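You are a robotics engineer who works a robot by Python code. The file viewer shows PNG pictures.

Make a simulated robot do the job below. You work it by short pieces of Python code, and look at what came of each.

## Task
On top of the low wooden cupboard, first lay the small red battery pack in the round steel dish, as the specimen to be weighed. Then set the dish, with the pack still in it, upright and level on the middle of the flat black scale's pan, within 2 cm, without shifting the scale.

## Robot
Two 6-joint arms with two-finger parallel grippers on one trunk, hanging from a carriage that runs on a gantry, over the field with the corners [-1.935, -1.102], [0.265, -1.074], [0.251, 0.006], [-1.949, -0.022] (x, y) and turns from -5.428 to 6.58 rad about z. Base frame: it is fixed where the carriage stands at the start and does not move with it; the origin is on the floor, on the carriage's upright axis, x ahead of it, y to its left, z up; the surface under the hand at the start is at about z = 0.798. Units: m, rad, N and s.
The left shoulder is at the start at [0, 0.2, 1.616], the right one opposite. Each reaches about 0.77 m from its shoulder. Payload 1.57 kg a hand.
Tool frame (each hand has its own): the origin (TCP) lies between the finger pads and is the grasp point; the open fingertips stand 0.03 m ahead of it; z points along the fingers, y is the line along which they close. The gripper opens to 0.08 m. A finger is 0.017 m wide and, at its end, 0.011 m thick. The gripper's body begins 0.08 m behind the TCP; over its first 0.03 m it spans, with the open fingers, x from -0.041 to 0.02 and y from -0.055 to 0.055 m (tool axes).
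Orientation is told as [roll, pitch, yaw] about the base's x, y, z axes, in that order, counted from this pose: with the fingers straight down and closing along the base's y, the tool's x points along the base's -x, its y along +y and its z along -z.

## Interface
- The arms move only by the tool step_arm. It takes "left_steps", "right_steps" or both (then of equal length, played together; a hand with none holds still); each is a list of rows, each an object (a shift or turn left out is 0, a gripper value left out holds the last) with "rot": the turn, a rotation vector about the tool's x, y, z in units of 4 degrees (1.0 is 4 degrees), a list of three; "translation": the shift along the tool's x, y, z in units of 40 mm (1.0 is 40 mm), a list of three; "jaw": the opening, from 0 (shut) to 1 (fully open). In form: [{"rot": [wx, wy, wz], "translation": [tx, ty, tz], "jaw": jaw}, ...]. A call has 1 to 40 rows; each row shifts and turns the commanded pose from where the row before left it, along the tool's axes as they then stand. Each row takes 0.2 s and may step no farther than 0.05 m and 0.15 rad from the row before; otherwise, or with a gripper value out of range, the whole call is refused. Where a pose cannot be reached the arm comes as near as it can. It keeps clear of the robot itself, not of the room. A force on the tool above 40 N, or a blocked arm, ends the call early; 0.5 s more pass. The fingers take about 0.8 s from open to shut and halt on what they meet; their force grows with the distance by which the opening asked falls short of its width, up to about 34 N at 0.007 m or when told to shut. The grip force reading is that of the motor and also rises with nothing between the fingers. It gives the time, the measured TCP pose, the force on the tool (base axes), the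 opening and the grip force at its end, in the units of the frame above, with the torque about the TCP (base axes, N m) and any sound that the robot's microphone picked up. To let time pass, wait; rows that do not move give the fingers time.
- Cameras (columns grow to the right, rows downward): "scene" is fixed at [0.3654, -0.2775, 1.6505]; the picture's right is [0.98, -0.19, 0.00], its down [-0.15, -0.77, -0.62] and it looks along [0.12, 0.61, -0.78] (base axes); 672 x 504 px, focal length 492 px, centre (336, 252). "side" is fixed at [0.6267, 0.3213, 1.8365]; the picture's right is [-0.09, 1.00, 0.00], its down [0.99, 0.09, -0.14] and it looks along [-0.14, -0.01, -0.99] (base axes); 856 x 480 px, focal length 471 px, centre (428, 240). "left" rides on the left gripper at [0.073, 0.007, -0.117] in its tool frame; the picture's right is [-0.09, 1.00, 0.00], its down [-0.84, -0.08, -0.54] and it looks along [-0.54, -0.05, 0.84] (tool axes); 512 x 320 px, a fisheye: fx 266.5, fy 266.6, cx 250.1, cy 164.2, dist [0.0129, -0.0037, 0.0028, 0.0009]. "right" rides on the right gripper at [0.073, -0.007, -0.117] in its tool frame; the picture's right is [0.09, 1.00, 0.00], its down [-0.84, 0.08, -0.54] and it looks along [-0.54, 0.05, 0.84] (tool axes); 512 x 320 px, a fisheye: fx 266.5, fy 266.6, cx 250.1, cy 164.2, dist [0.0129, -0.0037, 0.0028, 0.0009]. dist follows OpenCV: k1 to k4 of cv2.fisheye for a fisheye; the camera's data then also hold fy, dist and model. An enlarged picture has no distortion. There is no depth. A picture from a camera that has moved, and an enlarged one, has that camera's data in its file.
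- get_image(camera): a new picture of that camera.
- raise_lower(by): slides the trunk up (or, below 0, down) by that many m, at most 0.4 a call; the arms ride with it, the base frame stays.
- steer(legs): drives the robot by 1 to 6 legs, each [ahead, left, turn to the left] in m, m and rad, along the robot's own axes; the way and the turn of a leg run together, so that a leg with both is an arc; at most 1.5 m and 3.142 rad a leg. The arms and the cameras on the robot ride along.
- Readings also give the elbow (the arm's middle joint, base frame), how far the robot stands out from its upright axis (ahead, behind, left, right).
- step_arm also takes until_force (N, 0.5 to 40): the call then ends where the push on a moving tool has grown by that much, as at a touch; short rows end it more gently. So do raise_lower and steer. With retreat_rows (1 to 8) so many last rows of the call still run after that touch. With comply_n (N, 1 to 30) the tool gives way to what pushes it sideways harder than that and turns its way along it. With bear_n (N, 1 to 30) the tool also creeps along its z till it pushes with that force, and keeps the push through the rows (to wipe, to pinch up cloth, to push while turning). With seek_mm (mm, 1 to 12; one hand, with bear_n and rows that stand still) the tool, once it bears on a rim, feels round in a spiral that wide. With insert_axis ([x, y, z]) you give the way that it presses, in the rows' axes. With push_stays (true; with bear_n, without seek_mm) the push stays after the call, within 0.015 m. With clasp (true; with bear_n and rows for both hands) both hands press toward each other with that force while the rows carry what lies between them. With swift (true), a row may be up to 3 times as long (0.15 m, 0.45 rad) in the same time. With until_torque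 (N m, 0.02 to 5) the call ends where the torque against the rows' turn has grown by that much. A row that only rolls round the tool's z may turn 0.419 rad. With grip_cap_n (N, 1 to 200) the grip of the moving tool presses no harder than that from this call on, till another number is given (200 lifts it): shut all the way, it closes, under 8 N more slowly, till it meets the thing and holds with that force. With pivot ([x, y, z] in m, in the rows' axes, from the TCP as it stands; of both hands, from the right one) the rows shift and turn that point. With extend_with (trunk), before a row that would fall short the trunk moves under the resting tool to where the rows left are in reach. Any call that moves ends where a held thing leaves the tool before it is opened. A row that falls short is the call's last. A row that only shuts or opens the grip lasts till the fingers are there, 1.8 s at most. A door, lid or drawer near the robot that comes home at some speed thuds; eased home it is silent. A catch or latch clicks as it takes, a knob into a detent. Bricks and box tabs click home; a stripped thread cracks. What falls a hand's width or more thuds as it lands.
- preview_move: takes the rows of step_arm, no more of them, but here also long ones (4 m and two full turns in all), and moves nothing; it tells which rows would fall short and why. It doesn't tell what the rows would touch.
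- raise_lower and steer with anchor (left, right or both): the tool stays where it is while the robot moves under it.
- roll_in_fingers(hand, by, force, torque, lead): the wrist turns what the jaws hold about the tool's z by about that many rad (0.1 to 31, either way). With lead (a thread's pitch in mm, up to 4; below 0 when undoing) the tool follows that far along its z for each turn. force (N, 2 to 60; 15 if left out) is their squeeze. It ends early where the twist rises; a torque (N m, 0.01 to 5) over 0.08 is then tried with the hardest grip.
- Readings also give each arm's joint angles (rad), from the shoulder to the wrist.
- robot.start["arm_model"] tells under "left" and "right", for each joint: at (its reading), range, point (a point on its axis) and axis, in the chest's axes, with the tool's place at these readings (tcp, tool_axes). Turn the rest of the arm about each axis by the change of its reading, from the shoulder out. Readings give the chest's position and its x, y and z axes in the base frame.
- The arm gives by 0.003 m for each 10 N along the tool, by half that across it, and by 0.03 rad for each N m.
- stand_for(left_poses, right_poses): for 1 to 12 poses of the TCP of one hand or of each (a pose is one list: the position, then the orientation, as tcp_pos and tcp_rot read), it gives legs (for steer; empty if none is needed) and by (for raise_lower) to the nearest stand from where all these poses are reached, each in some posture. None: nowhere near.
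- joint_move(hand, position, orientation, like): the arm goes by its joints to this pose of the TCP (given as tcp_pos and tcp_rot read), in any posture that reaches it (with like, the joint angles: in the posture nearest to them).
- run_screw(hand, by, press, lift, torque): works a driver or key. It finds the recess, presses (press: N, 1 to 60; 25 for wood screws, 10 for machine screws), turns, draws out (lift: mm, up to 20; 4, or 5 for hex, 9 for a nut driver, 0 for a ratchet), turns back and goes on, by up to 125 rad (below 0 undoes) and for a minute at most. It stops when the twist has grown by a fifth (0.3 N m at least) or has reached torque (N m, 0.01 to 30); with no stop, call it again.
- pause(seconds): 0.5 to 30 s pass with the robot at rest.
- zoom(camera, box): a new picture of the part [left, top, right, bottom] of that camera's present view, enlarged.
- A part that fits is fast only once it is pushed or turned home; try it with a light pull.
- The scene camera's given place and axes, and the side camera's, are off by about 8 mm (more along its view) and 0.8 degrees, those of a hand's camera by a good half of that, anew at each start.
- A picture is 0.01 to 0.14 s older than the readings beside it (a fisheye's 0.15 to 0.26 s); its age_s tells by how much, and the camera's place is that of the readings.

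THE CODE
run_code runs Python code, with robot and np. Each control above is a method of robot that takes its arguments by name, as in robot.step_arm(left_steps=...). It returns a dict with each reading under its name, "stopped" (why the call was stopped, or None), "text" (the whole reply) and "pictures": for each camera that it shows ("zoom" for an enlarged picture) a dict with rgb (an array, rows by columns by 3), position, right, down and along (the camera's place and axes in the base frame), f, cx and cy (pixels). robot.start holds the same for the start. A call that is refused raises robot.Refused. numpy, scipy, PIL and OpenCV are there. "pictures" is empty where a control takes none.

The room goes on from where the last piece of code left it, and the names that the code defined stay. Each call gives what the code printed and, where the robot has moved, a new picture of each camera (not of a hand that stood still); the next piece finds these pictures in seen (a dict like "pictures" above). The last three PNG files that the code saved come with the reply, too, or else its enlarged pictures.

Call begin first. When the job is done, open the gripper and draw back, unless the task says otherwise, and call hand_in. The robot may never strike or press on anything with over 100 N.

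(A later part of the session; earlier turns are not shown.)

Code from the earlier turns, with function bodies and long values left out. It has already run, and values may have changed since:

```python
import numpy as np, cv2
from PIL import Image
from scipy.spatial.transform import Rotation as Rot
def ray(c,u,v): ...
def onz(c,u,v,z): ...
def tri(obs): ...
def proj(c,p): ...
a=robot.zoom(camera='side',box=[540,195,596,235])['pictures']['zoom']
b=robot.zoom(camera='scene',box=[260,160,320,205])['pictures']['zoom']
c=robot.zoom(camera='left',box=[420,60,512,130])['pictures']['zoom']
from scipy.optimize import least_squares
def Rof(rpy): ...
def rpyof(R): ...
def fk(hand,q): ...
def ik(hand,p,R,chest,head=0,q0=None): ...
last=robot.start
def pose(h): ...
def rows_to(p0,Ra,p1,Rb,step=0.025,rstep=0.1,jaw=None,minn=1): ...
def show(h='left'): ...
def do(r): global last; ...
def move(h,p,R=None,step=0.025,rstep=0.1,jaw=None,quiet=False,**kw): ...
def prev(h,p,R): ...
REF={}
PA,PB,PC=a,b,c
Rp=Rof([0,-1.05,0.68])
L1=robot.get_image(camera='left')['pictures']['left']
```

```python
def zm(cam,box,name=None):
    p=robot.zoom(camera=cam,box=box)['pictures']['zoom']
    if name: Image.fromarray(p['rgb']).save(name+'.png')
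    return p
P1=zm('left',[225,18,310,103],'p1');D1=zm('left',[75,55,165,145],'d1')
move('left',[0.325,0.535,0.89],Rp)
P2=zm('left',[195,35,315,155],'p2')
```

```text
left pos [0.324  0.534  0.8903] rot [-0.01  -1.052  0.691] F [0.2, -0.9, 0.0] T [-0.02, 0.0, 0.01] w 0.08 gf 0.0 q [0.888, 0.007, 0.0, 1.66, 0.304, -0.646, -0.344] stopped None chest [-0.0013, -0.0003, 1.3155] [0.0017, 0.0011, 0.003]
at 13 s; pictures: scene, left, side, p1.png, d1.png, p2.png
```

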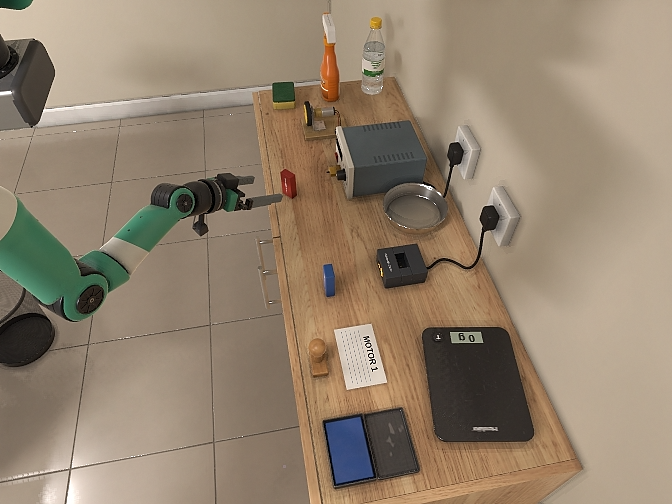

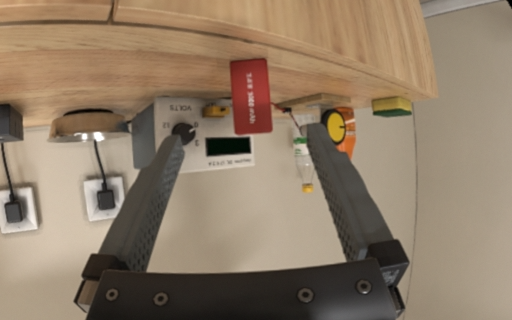

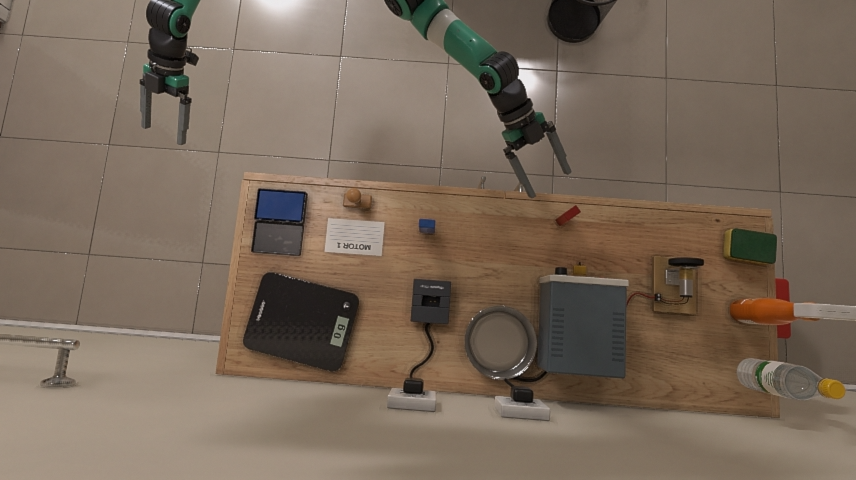

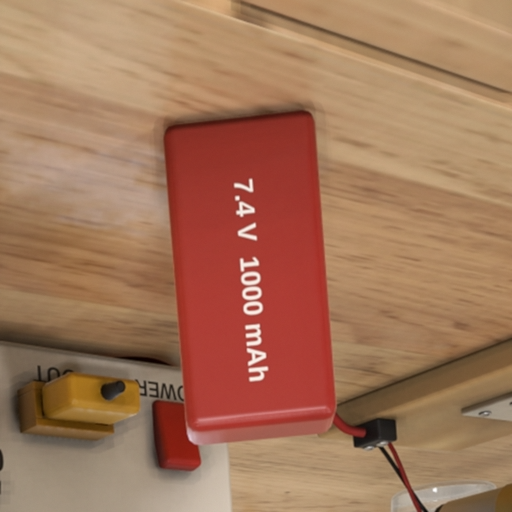

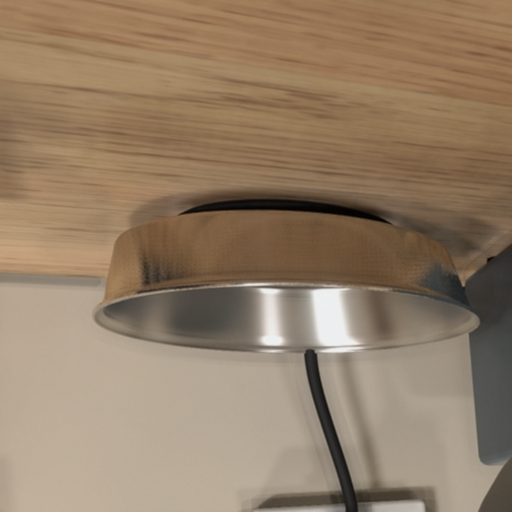

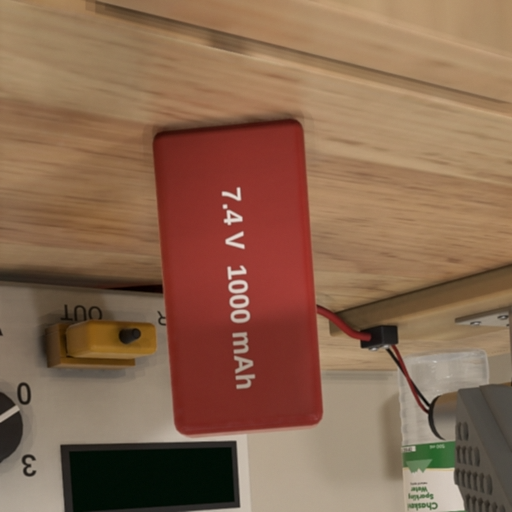

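```python
for n,a_,b_ in [('BL',(164,127),(153,133)),('BR',(314,110),(303,119)),('TL',(187,432),(175,435)),('TR',(337,417),(323,424)),('7',(243,180),(231,189)),('h',(258,381),(244,389)),('switch',(110,392),(128,335))]:
    print(n,tri([(P1,*a_),(P2,*b_)]))
for uv in [(525,119),(586,200),(433,310),(369,228)]: print('side top',onz(PA,*uv,0.868))
for uv in [(283,96),(398,165),(338,208),(226,141)]: print('scene top',onz(PB,*uv,0.868))
for uv in [(253,370),(361,437),(416,398)]: print('scene bottom',onz(PB,*uv,0.798))
for uv in [(275,300),(330,376)]: print('side bottom',onz(PA,*uv,0.798))
```

```text
BL (array([0.4119, 0.5818, 0.8005]), [0.0, 0.0])
BR (array([0.3903, 0.6086, 0.8004]), [0.0, 0.0])
TL (array([0.4131, 0.5822, 0.8697]), [0.0, 0.0])
TR (array([0.3903, 0.6083, 0.8699]), [0.0001, 0.0001])
7 (array([0.3991, 0.5933, 0.8155]), [0.0, 0.0])
h (array([0.3991, 0.5929, 0.8608]), [0.0001, 0.0001])
switch (array([0.5173, 0.6348, 0.8271]), [0.0001, 0.0001])
side top [0.3834 0.6117 0.868 ]
side top [0.3969 0.623  0.868 ]
side top [0.4189 0.5973 0.868 ]
side top [0.4053 0.5854 0.868 ]
scene top [0.4105 0.5971 0.868 ]
scene top [0.4313 0.5718 0.868 ]
scene top [0.4174 0.5613 0.868 ]
scene top [0.3972 0.5856 0.868 ]
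scene bottom [0.3973 0.5891 0.798 ]
scene bottom [0.4177 0.5646 0.798 ]
scene bottom [0.431 0.574 0.798]
side bottom [0.4046 0.5877 0.798 ]
side bottom [0.4181 0.5987 0.798 ]
at 13 s; pictures: none, as the robot has not moved
```

```python
yaw=0.697;th=np.radians(60)
Rp=Rof([0,-th,yaw]);n=np.array([np.cos(yaw),np.sin(yaw),0])
tip=np.array([0.4014,0.5952,0.834])+0.014*n
G=tip-0.03*Rp[:,2];print(G)
move('left',G-0.04*Rp[:,2],Rp,step=0.015,jaw=0.85)
move('left',G,Rp,step=0.008,until_force=5)
move('left',G,Rp,step=0.008)
zm('left',[170,40,340,210],'a');zm('side',[510,160,620,250],'b');zm('scene',[240,150,330,225],'c')
```

```text
[0.3922 0.5875 0.849 ]
left pos [0.3655 0.566  0.868 ] rot [ 0.007 -1.047  0.694] F [0.2, 0.3, -0.1] T [-0.01, 0.0, 0.0] w 0.0683 gf 0.0 q [0.838, 0.192, 0.0, 1.332, 0.253, -0.494, -0.295] stopped None chest [-0.0012, -0.0002, 1.3155] [0.0017, 0.0011, 0.003]
left pos [0.3929 0.5865 0.8488] rot [ 0.005 -1.047  0.694] F [0.6, 0.5, -0.3] T [0.0, 0.01, -0.04] w 0.0683 gf 0.0 q [0.822, 0.346, 0.0, 1.021, 0.323, -0.339, -0.37] stopped None chest [-0.0012, -0.0002, 1.3155] [0.0017, 0.0011, 0.003]
left pos [0.3923 0.5882 0.8488] rot [ 0.005 -1.047  0.694] F [0.0, 0.6, 0.1] T [0.02, -0.02, -0.01] w 0.0683 gf 0.2 q [0.826, 0.347, 0.0, 1.019, 0.332, -0.34, -0.38] stopped None chest [-0.0012, -0.0002, 1.3155] [0.0017, 0.0011, 0.003]
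at 17 s; pictures: scene, left, side, a.png, b.png, c.png
```

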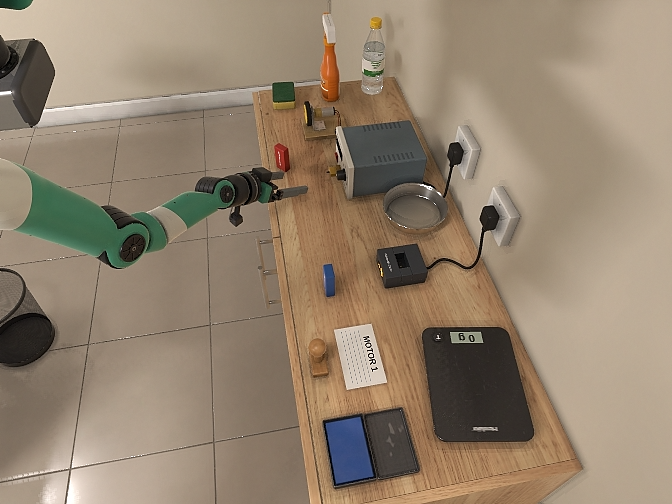

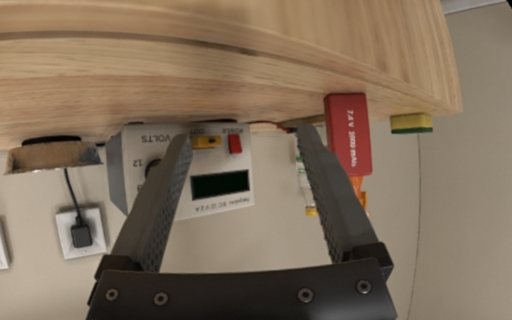

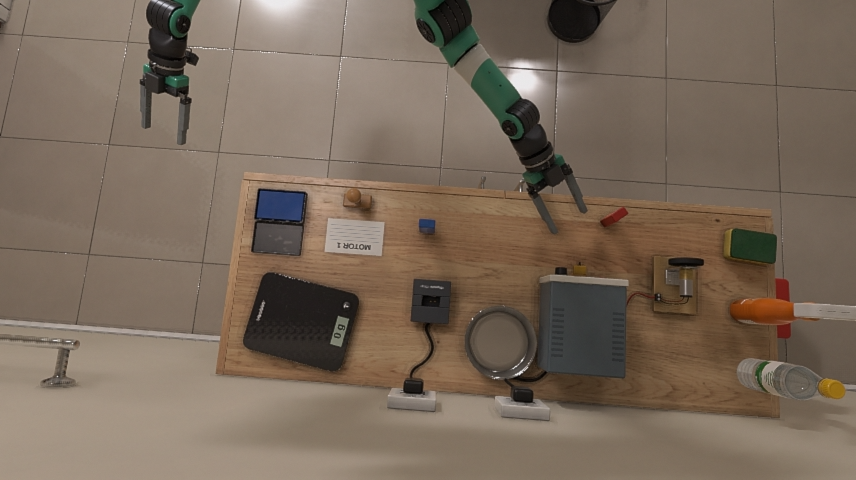

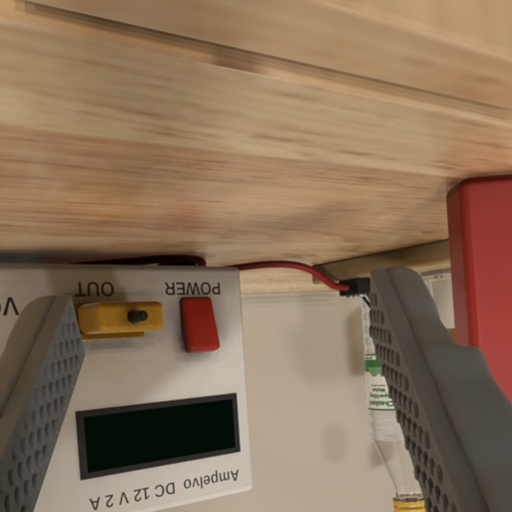

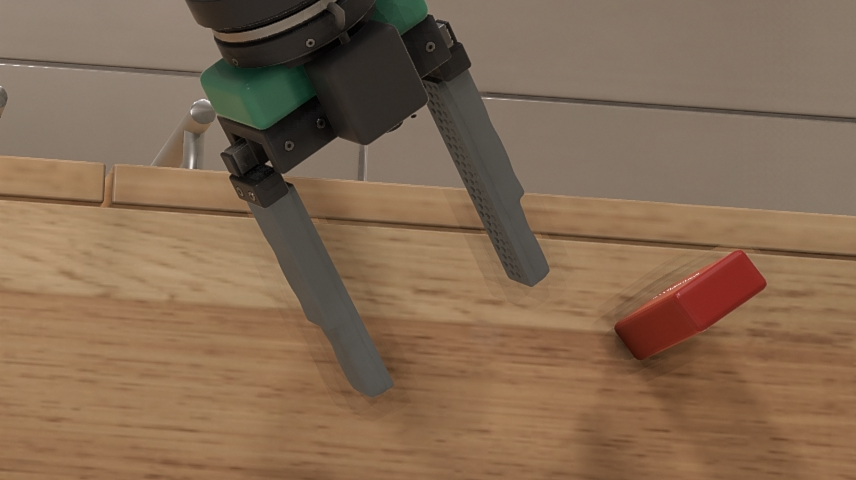

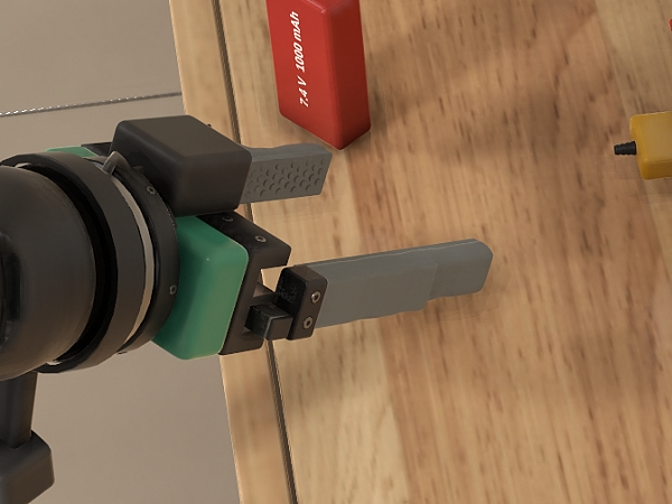

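```python
print(last['text'])
A0=zm('side',[560,185,680,253])
move('left',G-0.09*Rp[:,2],Rp,step=0.012)
do(robot.pause(seconds=2));print(last['text'])
A1=zm('side',[560,185,680,253],'a')
def redc(p):
    im=p['rgb'].astype(int);m=(im[...,0]>100)&(im[...,0]>2.2*im[...,1])&(im[...,0]>2.2*im[...,2])
    nl,lab,st,cen=cv2.connectedComponentsWithStats(m.astype(np.uint8));i=1+np.argmax(st[1:,4]);return st[i],cen[i]
print(redc(A0),redc(A1))
s=robot.get_image(camera='side')['pictures']['side']
d=np.abs(s['rgb'].astype(int)-REF['side']['rgb'].astype(int)).max(2)
Image.fromarray(np.clip(d*3,0,255).astype(np.uint8)).save('diff.png')
P3=zm('left',[290,40,410,160],'p3')
```

```text
time: 17.0
left_tcp_pos: [0.3923, 0.5882, 0.8488]
left_tcp_rot: [0.005, -1.047, 0.694]
left_contact_force: [0.0, 0.6, 0.1]
left_wrist_torque: [0.02, -0.02, -0.01]
left_width: 0.0683
left_gripper_force: 0.2
left_joint angles: [0.826, 0.347, 0.0, 1.019, 0.332, -0.34, -0.38]
left_elbow: [0.093, 0.2972, 1.0431]
right_tcp_pos: [0.2707, -0.3009, 0.8503]
right_tcp_rot: [0.003, -0.9, -0.355]
right_contact_force: [0.2, -0.4, 0.2]
right_wrist_torque: [0.0, 0.02, -0.01]
right_width: 0.0801
right_gripper_force: 0.1
right_joint angles: [0.368, -0.518, 0.0, 2.033, 0.026, -0.614, -0.03]
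right_elbow: [-0.1123, -0.1553, 1.0377]
left joints allow a turn about the tool's z of: [2.618, -3.316]
trunk travel left (down, up): [-0.315, 0.321]
robot x, y, heading: [0.0017, 0.0011, 0.003]
stands out: [0.444, 0.178, 0.642, 0.358]
chest position: [-0.0012, -0.0002, 1.3155]
chest axes: [[1.0, 0.0, 0.0], [0.0, 1.0, 0.0], [0.0, 0.0, 1.0]]
left pos [0.3327 0.538  0.8958] rot [-0.009 -1.053  0.707] F [-0.2, -0.2, 0.2] T [-0.05, 0.01, -0.02] w 0.0683 gf 0.1 q [0.864, 0.031, 0.0, 1.651, 0.241, -0.649, -0.272] stopped None chest [-0.0012, -0.0002, 1.3155] [0.0017, 0.0011, 0.003]
time: 21.1
left_tcp_pos: [0.3328, 0.5381, 0.8958]
left_tcp_rot: [-0.009, -1.053, 0.707]
left_contact_force: [-0.4, 0.2, 0.2]
left_mean force: [-0.06, 0.05, -0.27]
left_wrist_torque: [0.0, 0.0, 0.0]
left_width: 0.0683
left_gripper_force: 0.1
left_joint angles: [0.864, 0.031, 0.0, 1.651, 0.243, -0.649, -0.272]
left_elbow: [0.0284, 0.2299, 1.0149]
right_tcp_pos: [0.2708, -0.301, 0.8503]
right_tcp_rot: [0.003, -0.9, -0.355]
right_contact_force: [0.3, -0.5, -0.6]
right_mean force: [-0.01, -0.21, 0.08]
right_wrist_torque: [0.0, 0.0, -0.03]
right_width: 0.0801
right_gripper_force: 0.1
right_joint angles: [0.368, -0.518, 0.0, 2.033, 0.026, -0.614, -0.03]
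right_elbow: [-0.1123, -0.1553, 1.0377]
trunk travel left (down, up): [-0.315, 0.321]
robot x, y, heading: [0.0017, 0.0011, 0.003]
stands out: [0.384, 0.178, 0.592, 0.358]
chest position: [-0.0012, -0.0002, 1.3155]
chest axes: [[1.0, 0.0, 0.0], [0.0, 1.0, 0.0], [0.0, 0.0, 1.0]]
(array([  290,   155,   197,   137, 10738], dtype=int32), array([398.6013, 222.9452])) (array([  290,   155,   197,   138, 10807], dtype=int32), array([398.1317, 223.2251]))
at 21 s; pictures: scene, left, side, a.png, diff.png, p3.png
```

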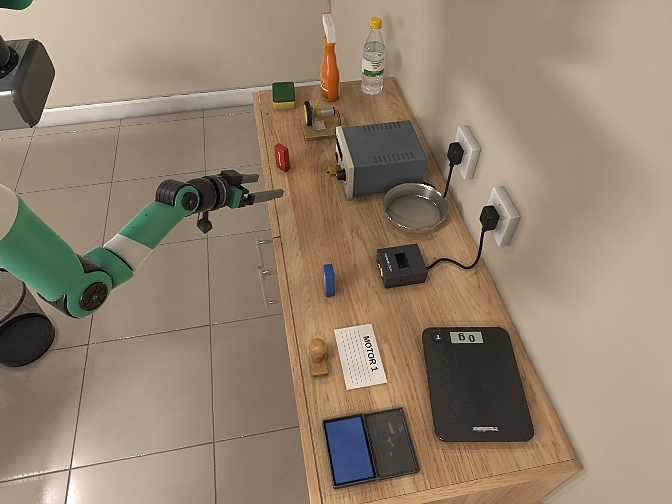

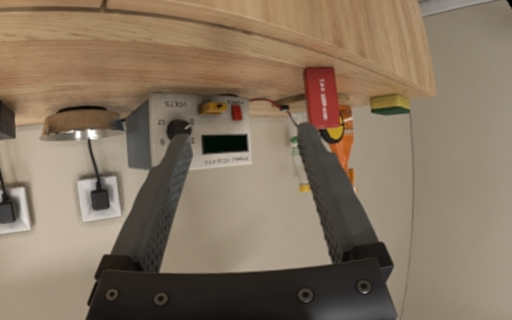

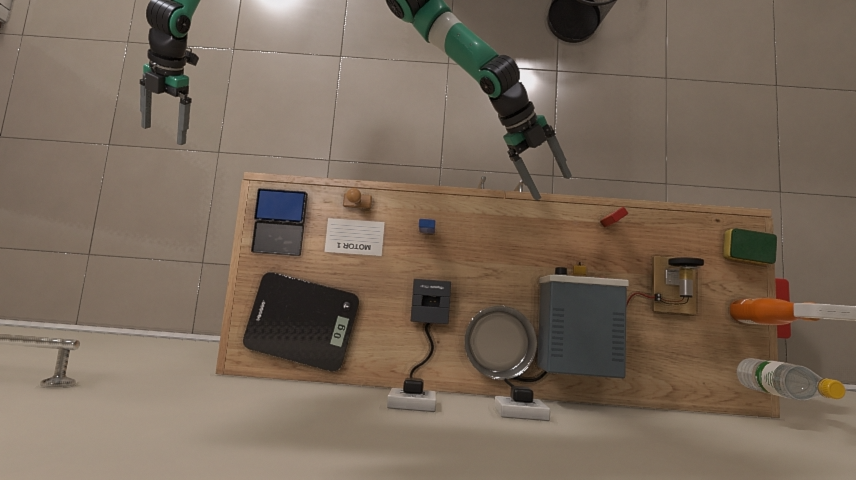

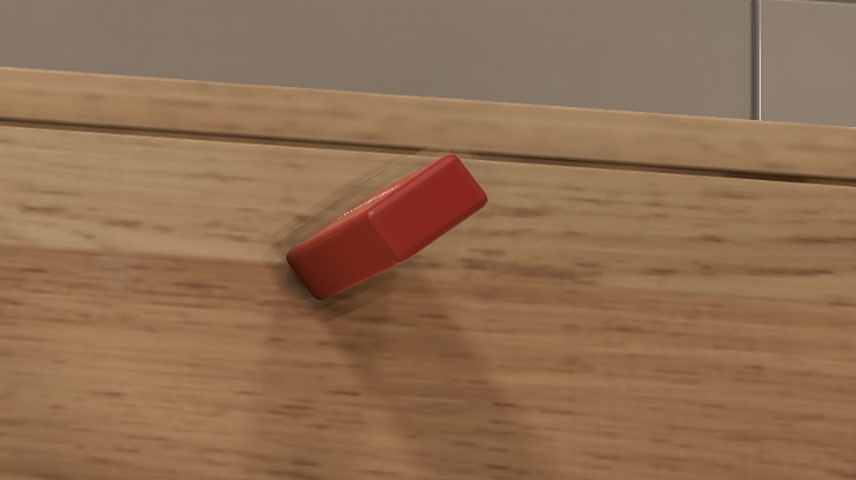

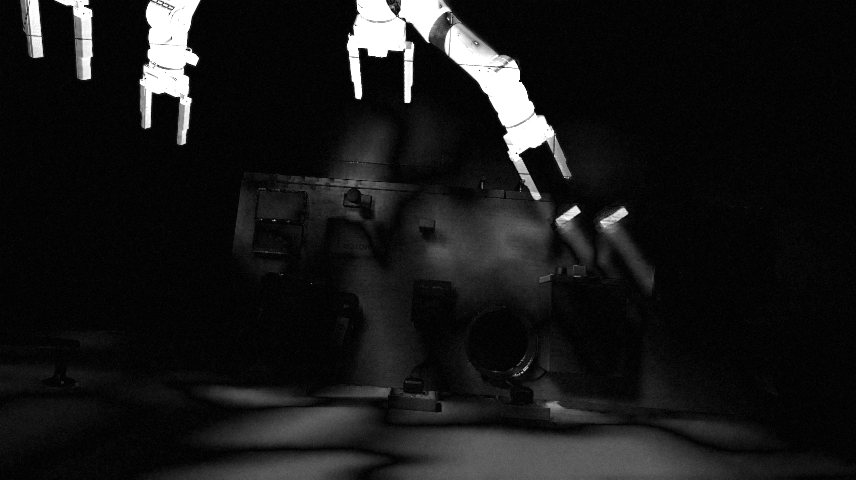

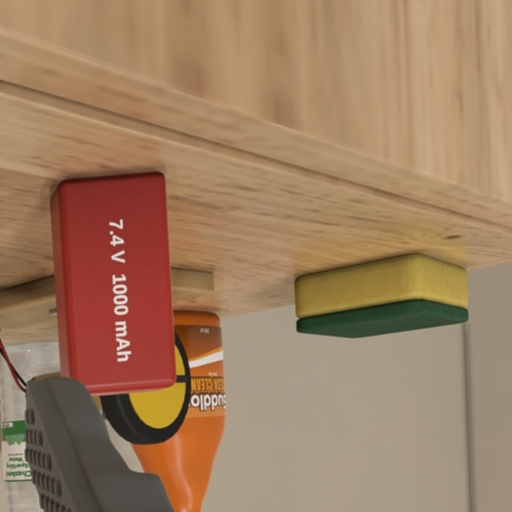

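```python
cs=np.array([onz(A1,*uv,0.868) for uv in [(453,151),(489,201),(402,264),(364,212)]]);print(cs,cs.mean(0))
for uv in [(58,180),(164,171)]: print(onz(P3,*uv,0.8005))
print(tri([(P3,177,387),(A1,453,151)]),tri([(P3,77,391),(A1,364,212)]))
for cx in (0,0.05):
  for cz in (1.315,1.26):
    ch=np.array([cx,0,cz]);print(ch)
    for name,p in [('pick60',[0.39,0.685,0.849]),('pre',[0.33,0.635,0.895]),('lift',[0.39,0.685,0.95])]:
        q,e=ik('left',p,Rp,ch,0,[0.9,0.2,0,1.3,0.4,-0.5,-0.4]);print('  ',name,q.round(2),round(e,4))
```

```text
[[0.3777 0.7111 0.868 ]
 [0.3919 0.7222 0.868 ]
 [0.4132 0.6971 0.868 ]
 [0.3986 0.6853 0.868 ]] [0.3953 0.7039 0.868 ]
[0.4104 0.6844 0.8005]
[0.3886 0.7112 0.8005]
(array([0.3818, 0.7069, 0.8729]), [0.0033, 0.0033]) (array([0.402 , 0.6816, 0.8716]), [0.0032, 0.0032])
[0.    0.    1.315]
   pick60 [ 0.97  0.78  0.    0.25  1.51 -0.22 -1.65] 0.0162
   pre [ 1.04  0.31  0.    1.28  0.52 -0.64 -0.61] 0.0
   lift [ 0.98  0.59  0.    1.04  0.42 -0.64 -0.49] 0.0
[0.   0.   1.26]
   pick60 [ 0.98  0.64  0.    0.74  0.62 -0.43 -0.72] 0.0
   pre [ 1.04  0.31  0.    1.52  0.4  -0.84 -0.46] 0.0
   lift [ 0.98  0.6   0.    1.26  0.33 -0.85 -0.37] 0.0
[0.05  0.    1.315]
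   pick60 [ 1.08  0.66  0.    0.45  1.3  -0.35 -1.48] 0.0
   pre [ 1.17  0.22  0.    1.4   0.63 -0.74 -0.75] 0.0
   lift [ 1.08  0.48  0.    1.23  0.49 -0.76 -0.57] 0.0
[0.05 0.   1.26]
   pick60 [ 1.08  0.5   0.    1.    0.63 -0.58 -0.75] 0.0
   pre [ 1.17  0.23  0.    1.63  0.52 -0.93 -0.58] 0.0
   lift [ 1.08  0.5   0.    1.43  0.41 -0.96 -0.45] 0.0
at 21 s; pictures: none, as the robot has not moved
```

```python
do(robot.raise_lower(by=-0.05,anchor='left'));show()
yaw=0.685
Rp=Rof([0,-th,yaw]);n=np.array([np.cos(yaw),np.sin(yaw),0])
tip=np.array([0.3995,0.6978,0.834])+0.014*n
G=tip-0.03*Rp[:,2];print(G)
move('left',G-0.075*Rp[:,2],Rp,step=0.015)
move('left',G-0.045*Rp[:,2],Rp,step=0.008)
P4=zm('left',[180,40,330,190],'p4')
```

```text
left pos [0.3327 0.5382 0.8959] rot [-0.009 -1.053  0.707] F [0.0, -0.3, 0.6] T [-0.01, 0.04, -0.01] w 0.0683 gf 0.0 q [0.864, 0.044, 0.0, 1.848, 0.194, -0.855, -0.206] stopped None chest [-0.0004, -0.0003, 1.2655] [0.0017, 0.0011, 0.003]
[0.3902 0.6902 0.849 ]
left pos [0.3397 0.6484 0.8863] rot [ 0.001 -1.042  0.679] F [-0.5, 0.0, -0.2] T [-0.03, 0.02, -0.01] w 0.0683 gf 0.0 q [1.049, 0.37, 0.0, 1.36, 0.464, -0.775, -0.538] stopped None chest [-0.0005, -0.0005, 1.2655] [0.0017, 0.0011, 0.003]
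left pos [0.3604 0.6666 0.871 ] rot [-0.01  -1.047  0.696] F [-0.3, -0.1, -0.1] T [0.01, -0.01, 0.02] w 0.0683 gf 0.0 q [1.028, 0.468, 0.0, 1.131, 0.511, -0.642, -0.593] stopped None chest [-0.0004, -0.0003, 1.2655] [0.0017, 0.0011, 0.003]
at 26 s; pictures: scene, right, left, side, p4.png
```

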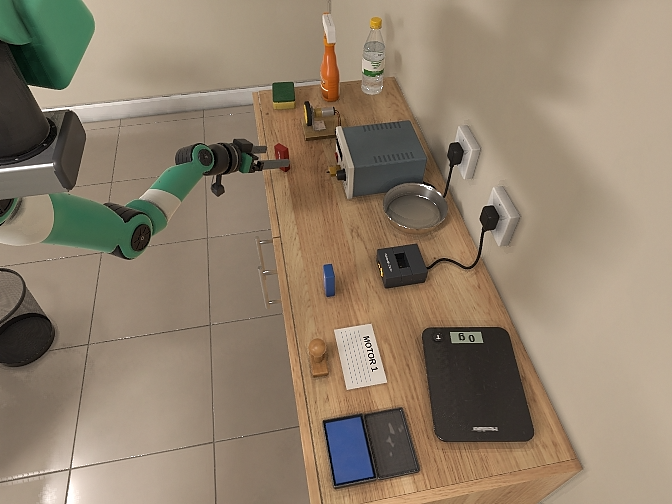

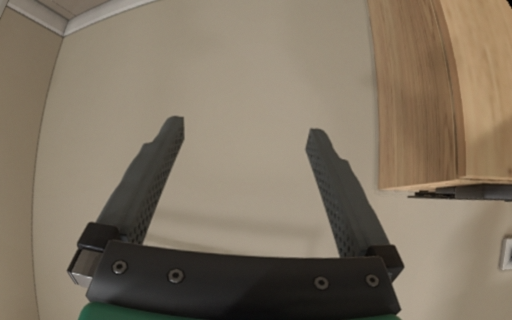

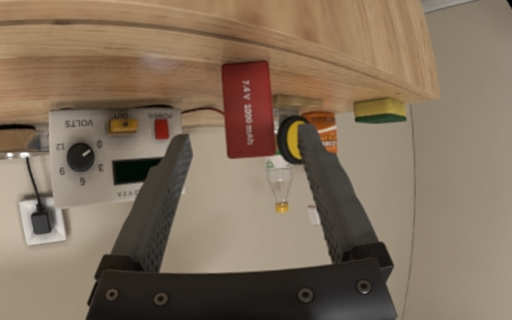

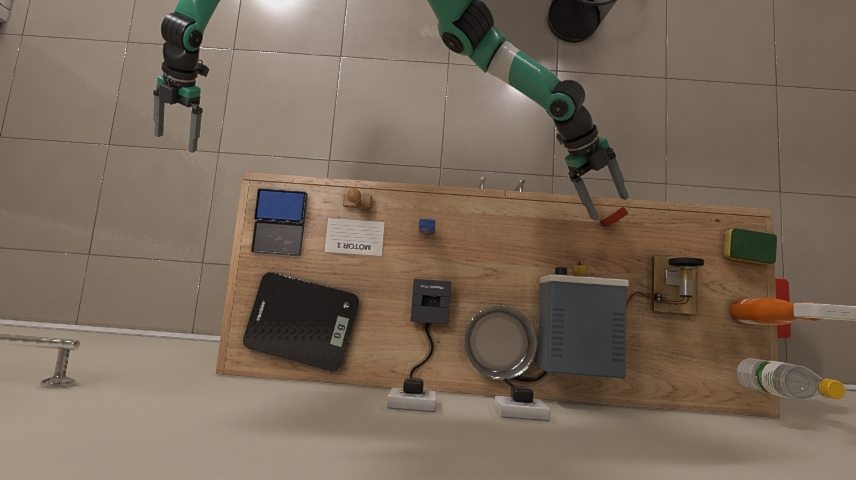

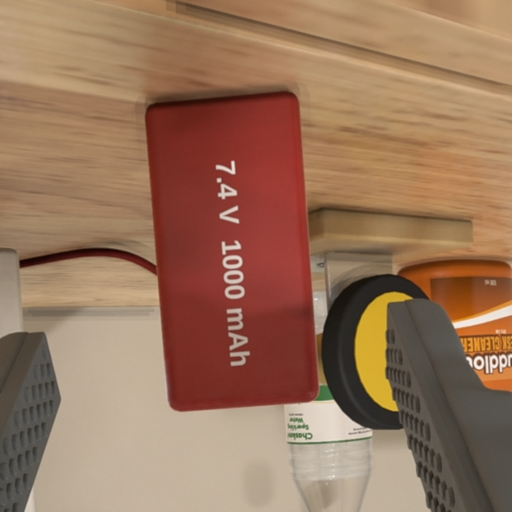

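```python
a7=tri([(P3,116,220),(P4,226,162)]);ah=tri([(P3,123,361),(P4,239,366)]);print(a7,ah)
obj=np.array([[-.0175,-.035,0],[.0175,-.035,0],[.0175,.035,0],[-.0175,.035,0]])
img=np.array([[145,104],[299,90],[320,401],[170,412]],float)
def f(x):
    w=np.array([-np.sin(x[3]),np.cos(x[3]),0])
    return np.concatenate([proj(P4,x[:3]+o[0]*w+[0,0,o[1]])-i for o,i in zip(obj,img)])
s=least_squares(f,[0.4,0.7,0.835,0.69]);print(s.x,s.fun)
p,R=pose('left');print('in tool',R.T@(s.x[:3]-p))
move('left',G,Rp,step=0.008,until_force=5)
zm('left',[170,60,340,230],'a');zm('side',[560,160,670,250],'b')
```

```text
(array([0.3982, 0.6973, 0.8154]), [0.0, 0.0]) (array([0.3983, 0.6967, 0.8613]), [0.0, 0.0])
[0.3992 0.6982 0.8356 0.685 ] [-0.134   0.3544  0.05    0.1257  0.9034 -0.3644 -0.8265 -0.122 ]
in tool [ 0.0056 -0.      0.0611]
left pos [0.3892 0.6884 0.8483] rot [ 0.014 -1.048  0.672] F [-0.1, -0.3, -0.6] T [0.03, 0.0, -0.02] w 0.0683 gf 0.0 q [0.991, 0.688, 0.0, 0.625, 0.759, -0.386, -0.885] stopped None chest [-0.0004, -0.0003, 1.2655] [0.0017, 0.0011, 0.003]
at 28 s; pictures: scene, left, side, a.png, b.png
```

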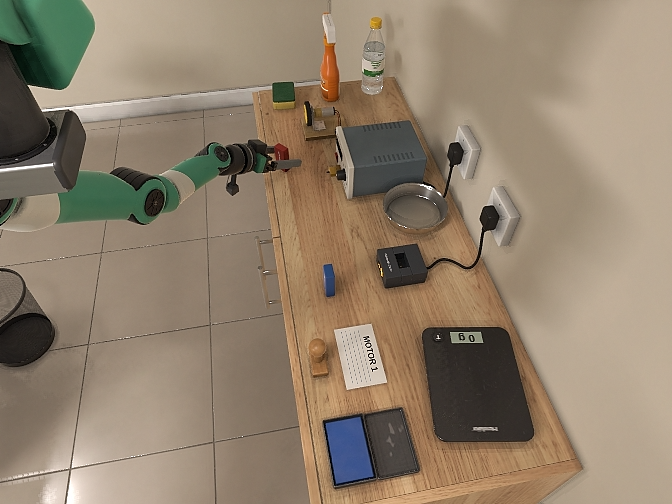

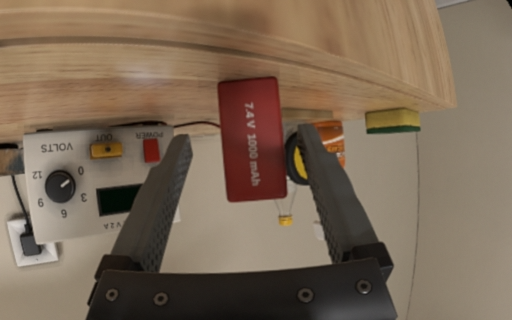

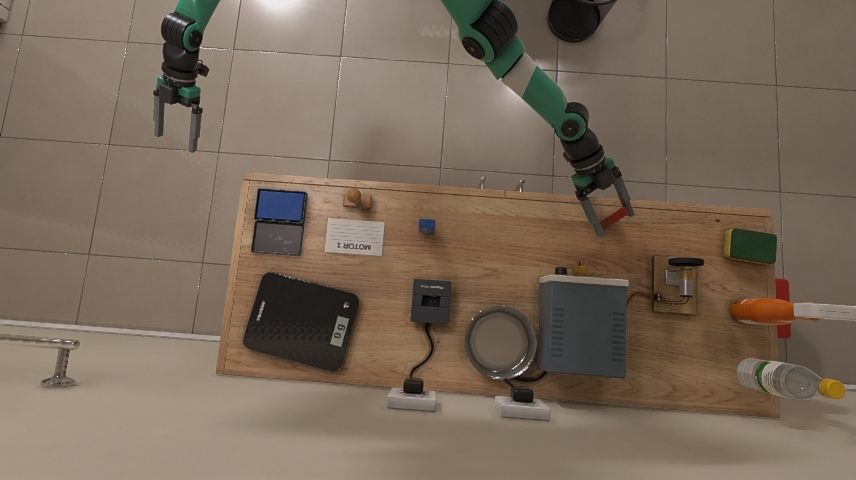

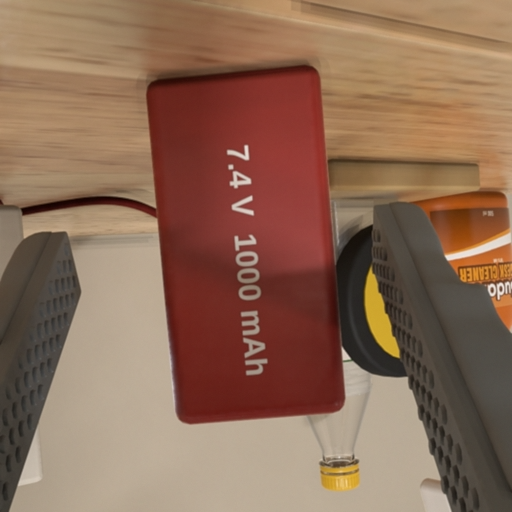

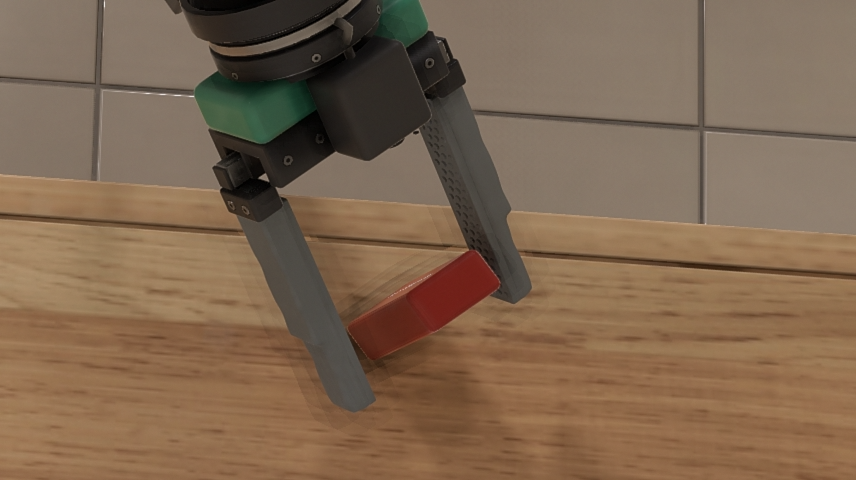

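```python
def jaw(h,j,n=4,**kw):
    do(robot.step_arm(**{h+'_steps':[{'jaw':j}]*n},**kw));show(h)
p,R=pose('left')
Lz=robot.zoom(camera='left',box=[170,60,340,230])['pictures']['zoom']
for s_ in (-1,1):
    for x_ in (-0.0085,0.0085): print(s_,x_,proj(Lz,p+R@[x_,s_*0.034,0.03]))
move('left',p+0.0035*R[:,1]+0.002*n+[0,0,0.001],Rp,step=0.002)
jaw('left',0.55,2)
jaw('left',0.0,3,grip_cap_n=20)
Ggr=pose('left')
zm('left',[170,60,340,230],'a')
move('left',pose('left')[0]+[0,0,0.04],step=0.008)
zm('left',[170,60,340,230],'b');zm('scene',[230,110,330,185],'c')
```

```text
-1 -0.0085 [101.2398 280.0072]
-1 0.0085 [ 86.1478 212.5806]
1 -0.0085 [398.6411 256.1532]
1 0.0085 [400.6758 185.8799]
left pos [0.3908 0.6939 0.8497] rot [-0.012 -1.047  0.697] F [0.3, 0.3, 0.5] T [0.01, 0.02, 0.01] w 0.0683 gf 0.0 q [1.0, 0.714, 0.0, 0.578, 0.815, -0.38, -0.934] stopped None chest [-0.0004, -0.0001, 1.2655] [0.0017, 0.0011, 0.003]
left pos [0.3878 0.6932 0.8499] rot [-0.012 -1.047  0.697] F [0.0, -0.4, 0.1] T [0.0, -0.03, 0.0] w 0.0442 gf 0.1 q [1.002, 0.712, 0.0, 0.581, 0.813, -0.384, -0.932] stopped None chest [-0.0004, -0.0003, 1.2655] [0.0017, 0.0011, 0.003]
left pos [0.3879 0.6932 0.85  ] rot [-0.012 -1.047  0.697] F [-0.4, -0.4, 0.0] T [0.04, -0.01, 0.02] w 0.0345 gf 20.2 q [1.002, 0.712, 0.0, 0.581, 0.813, -0.384, -0.934] stopped None chest [-0.0004, -0.0003, 1.2655] [0.0017, 0.0011, 0.003]
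left pos [0.3894 0.694  0.8893] rot [-0.012 -1.047  0.697] F [-0.1, -0.4, -0.3] T [0.02, 0.03, 0.0] w 0.0345 gf 19.4 q [1.0, 0.637, 0.0, 0.906, 0.518, -0.581, -0.602] stopped None chest [-0.0005, -0.0004, 1.2655] [0.0017, 0.0011, 0.003]
at 33 s; pictures: scene, left, side, a.png, b.png, c.png
```

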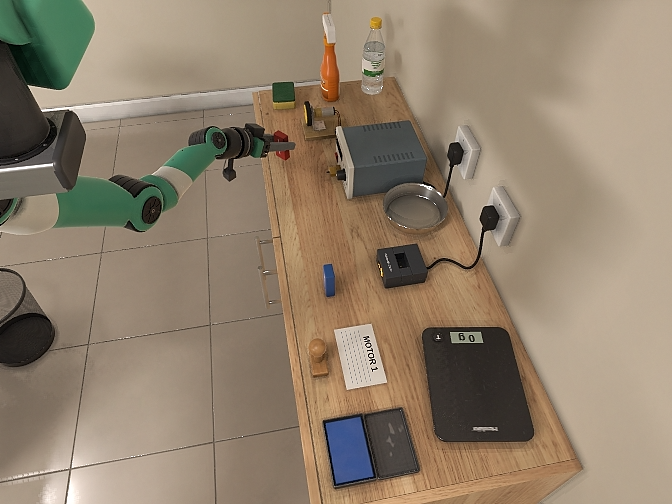

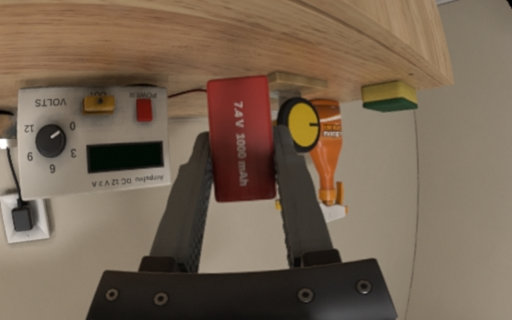

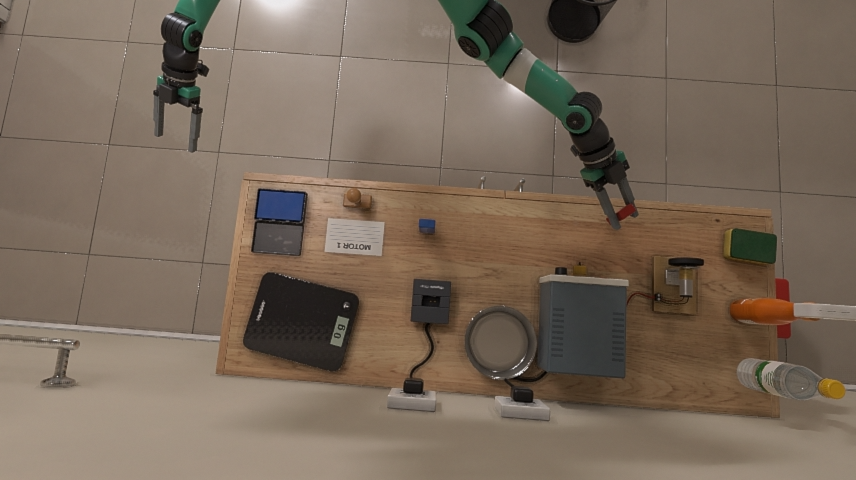

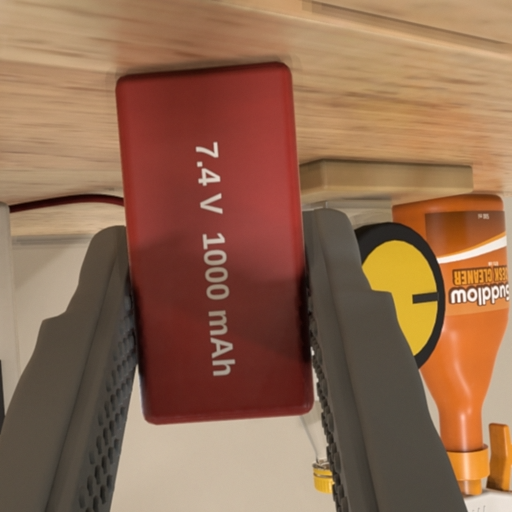

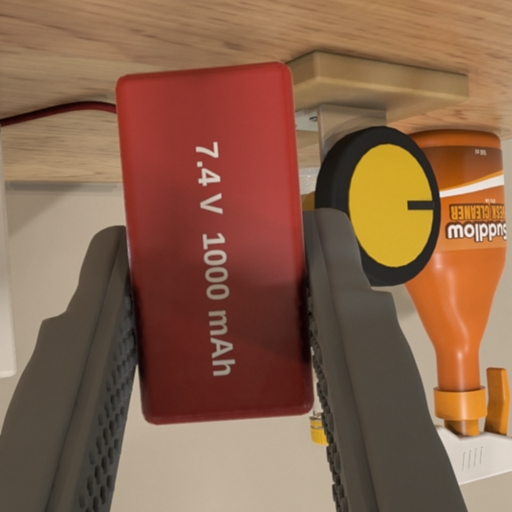

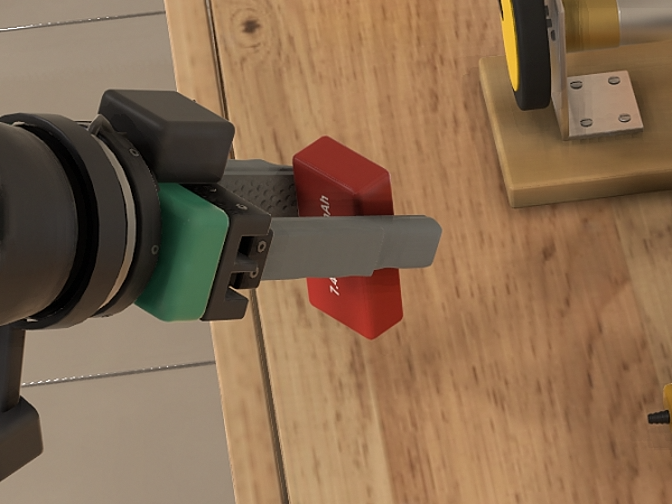

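```python
Q1=zm('side',[585,195,655,235],'a');Q2=zm('scene',[255,125,311,167],'b')
```

```text
at 33 s; pictures: a.png, b.png
```

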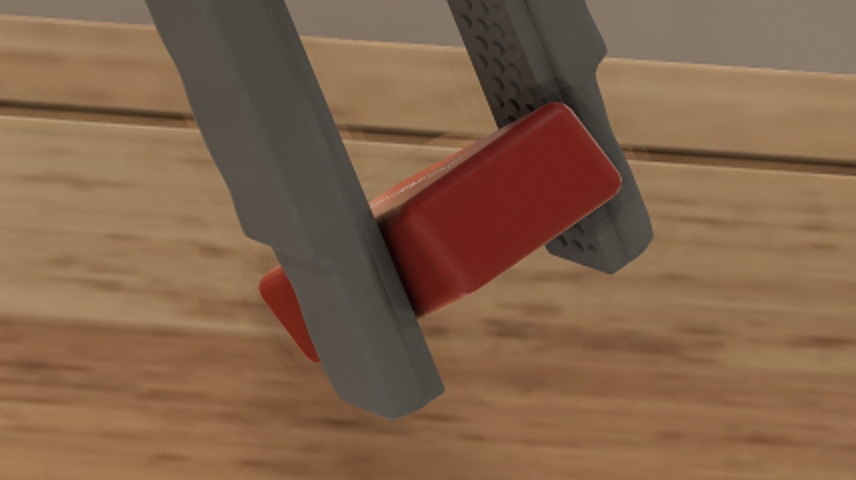

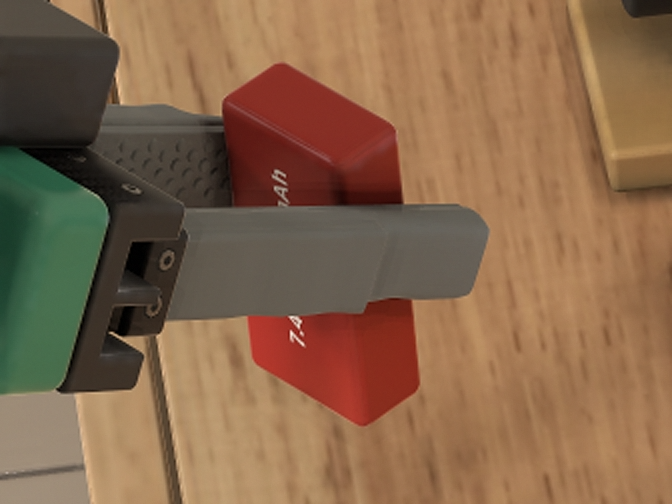

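```python
pg,Rg=Ggr
move('left',pg+[0,0,0.008],Rg,step=0.008)
move('left',pg+[0,0,-0.002],Rg,step=0.002,until_force=2.5)
jaw('left',0.47,2);jaw('left',0.62,3)
p,R=pose('left')
move('left',p-0.0105*n+[0,0,0.0],Rg,step=0.003)
zm('side',[580,195,650,235],'a')
```

```text
left pos [0.3887 0.6927 0.8584] rot [-0.014 -1.048  0.695] F [0.0, -0.1, -0.4] T [-0.02, 0.0, 0.02] w 0.0345 gf 19.5 q [1.004, 0.677, 0.0, 0.691, 0.698, -0.44, -0.808] stopped None chest [-0.0004, -0.0004, 1.2655] [0.0017, 0.0011, 0.003]
left pos [0.3852 0.696  0.849 ] rot [-0.012 -1.047  0.696] F [-0.4, 0.2, 0.4] T [0.03, 0.02, 0.0] w 0.0345 gf 19.4 q [1.007, 0.709, 0.0, 0.59, 0.813, -0.391, -0.935] stopped stopped in row 6 (left hand): the force on the tool changed by as much as was asked; the commanded pose now lies on the row's line, as far along as the tool got chest [-0.0004, -0.0003, 1.2654] [0.0017, 0.0011, 0.003]
left pos [0.3853 0.6958 0.8489] rot [-0.012 -1.047  0.696] F [-0.1, 1.0, 0.8] T [-0.03, 0.02, -0.02] w 0.0376 gf 0.0 q [1.007, 0.709, 0.0, 0.588, 0.815, -0.391, -0.935] stopped None chest [-0.0004, -0.0003, 1.2655] [0.0017, 0.0011, 0.003]
left pos [0.3853 0.6958 0.8488] rot [-0.012 -1.047  0.696] F [-0.6, 0.0, -0.6] T [0.02, 0.01, -0.02] w 0.0496 gf 0.1 q [1.007, 0.709, 0.0, 0.588, 0.815, -0.389, -0.937] stopped None chest [-0.0004, -0.0003, 1.2655] [0.0017, 0.0011, 0.003]
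left pos [0.3784 0.6878 0.8501] rot [-0.012 -1.047  0.696] F [-0.6, -0.1, -0.4] T [0.02, 0.01, 0.02] w 0.0496 gf 0.2 q [1.014, 0.634, 0.0, 0.744, 0.703, -0.45, -0.815] stopped None chest [-0.0005, -0.0003, 1.2655] [0.0017, 0.0011, 0.003]
at 39 s; pictures: scene, left, side, a.png
```

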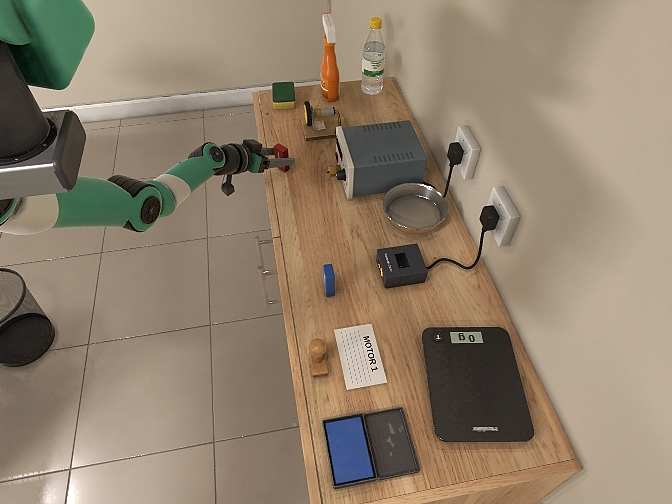

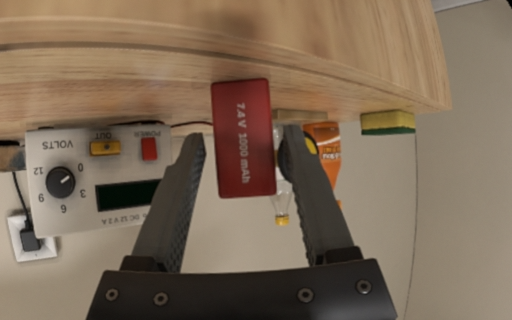

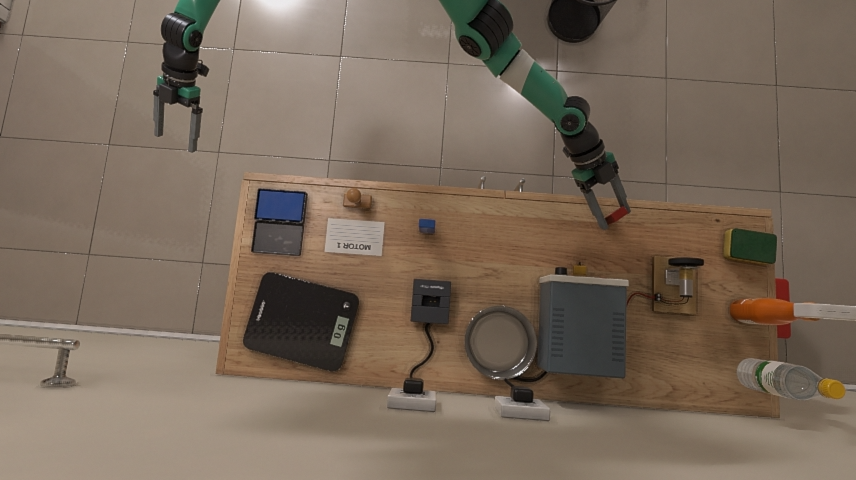

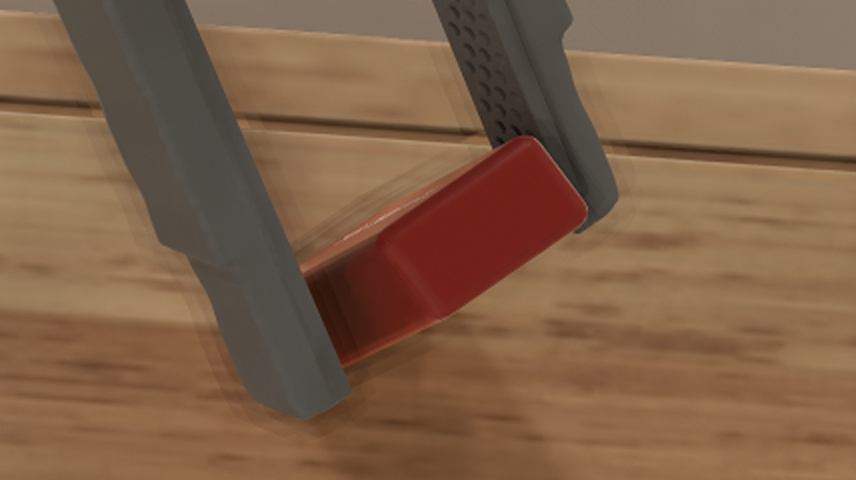

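```python
p,R=pose('left')
move('left',p-0.001*n+0.0008*R[:,1],Rg,step=0.003)
jaw('left',0.5,2)
jaw('left',0.0,3,grip_cap_n=25)
Ggr=pose('left')
H0=zm('left',[170,60,340,230])
move('left',pose('left')[0]+[0,0,0.06],step=0.01)
do(robot.raise_lower(by=0.17));show()
zm('left',[170,60,340,230],'b');zm('side',[620,150,720,230],'c')
```

```text
left pos [0.3773 0.6868 0.8496] rot [-0.012 -1.045  0.697] F [0.0, 0.4, 1.1] T [-0.02, 0.02, 0.05] w 0.0496 gf 0.0 q [1.016, 0.625, 0.0, 0.759, 0.695, -0.459, -0.806] stopped None chest [-0.0005, -0.0004, 1.2655] [0.0017, 0.0011, 0.003]
left pos [0.3773 0.6869 0.8496] rot [-0.012 -1.045  0.697] F [0.6, 1.0, -0.2] T [-0.01, 0.03, 0.01] w 0.0393 gf 0.2 q [1.016, 0.625, 0.0, 0.759, 0.695, -0.457, -0.806] stopped None chest [-0.0004, -0.0003, 1.2655] [0.0017, 0.0011, 0.003]
left pos [0.3773 0.6869 0.8496] rot [-0.012 -1.045  0.697] F [0.7, -0.6, -0.1] T [0.02, -0.04, -0.01] w 0.0344 gf 20.2 q [1.016, 0.625, 0.0, 0.759, 0.695, -0.457, -0.806] stopped None chest [-0.0004, -0.0003, 1.2655] [0.0017, 0.0011, 0.003]
left pos [0.375  0.6868 0.9088] rot [-0.01  -1.045  0.697] F [-0.5, 0.1, -1.7] T [0.03, 0.04, 0.0] w 0.0344 gf 19.9 q [1.018, 0.565, 0.0, 1.119, 0.447, -0.716, -0.513] stopped None chest [-0.0004, -0.0003, 1.2655] [0.0017, 0.0011, 0.003]
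left pos [0.3772 0.6859 1.0794] rot [-0.01  -1.045  0.697] F [-0.5, 0.4, -0.8] T [-0.03, 0.01, 0.01] w 0.0344 gf 19.7 q [1.016, 0.565, 0.0, 1.126, 0.443, -0.721, -0.51] stopped None chest [-0.0007, -0.0004, 1.4352] [0.0017, 0.0011, 0.003]
at 46 s; pictures: scene, right, left, side, b.png, c.png
```

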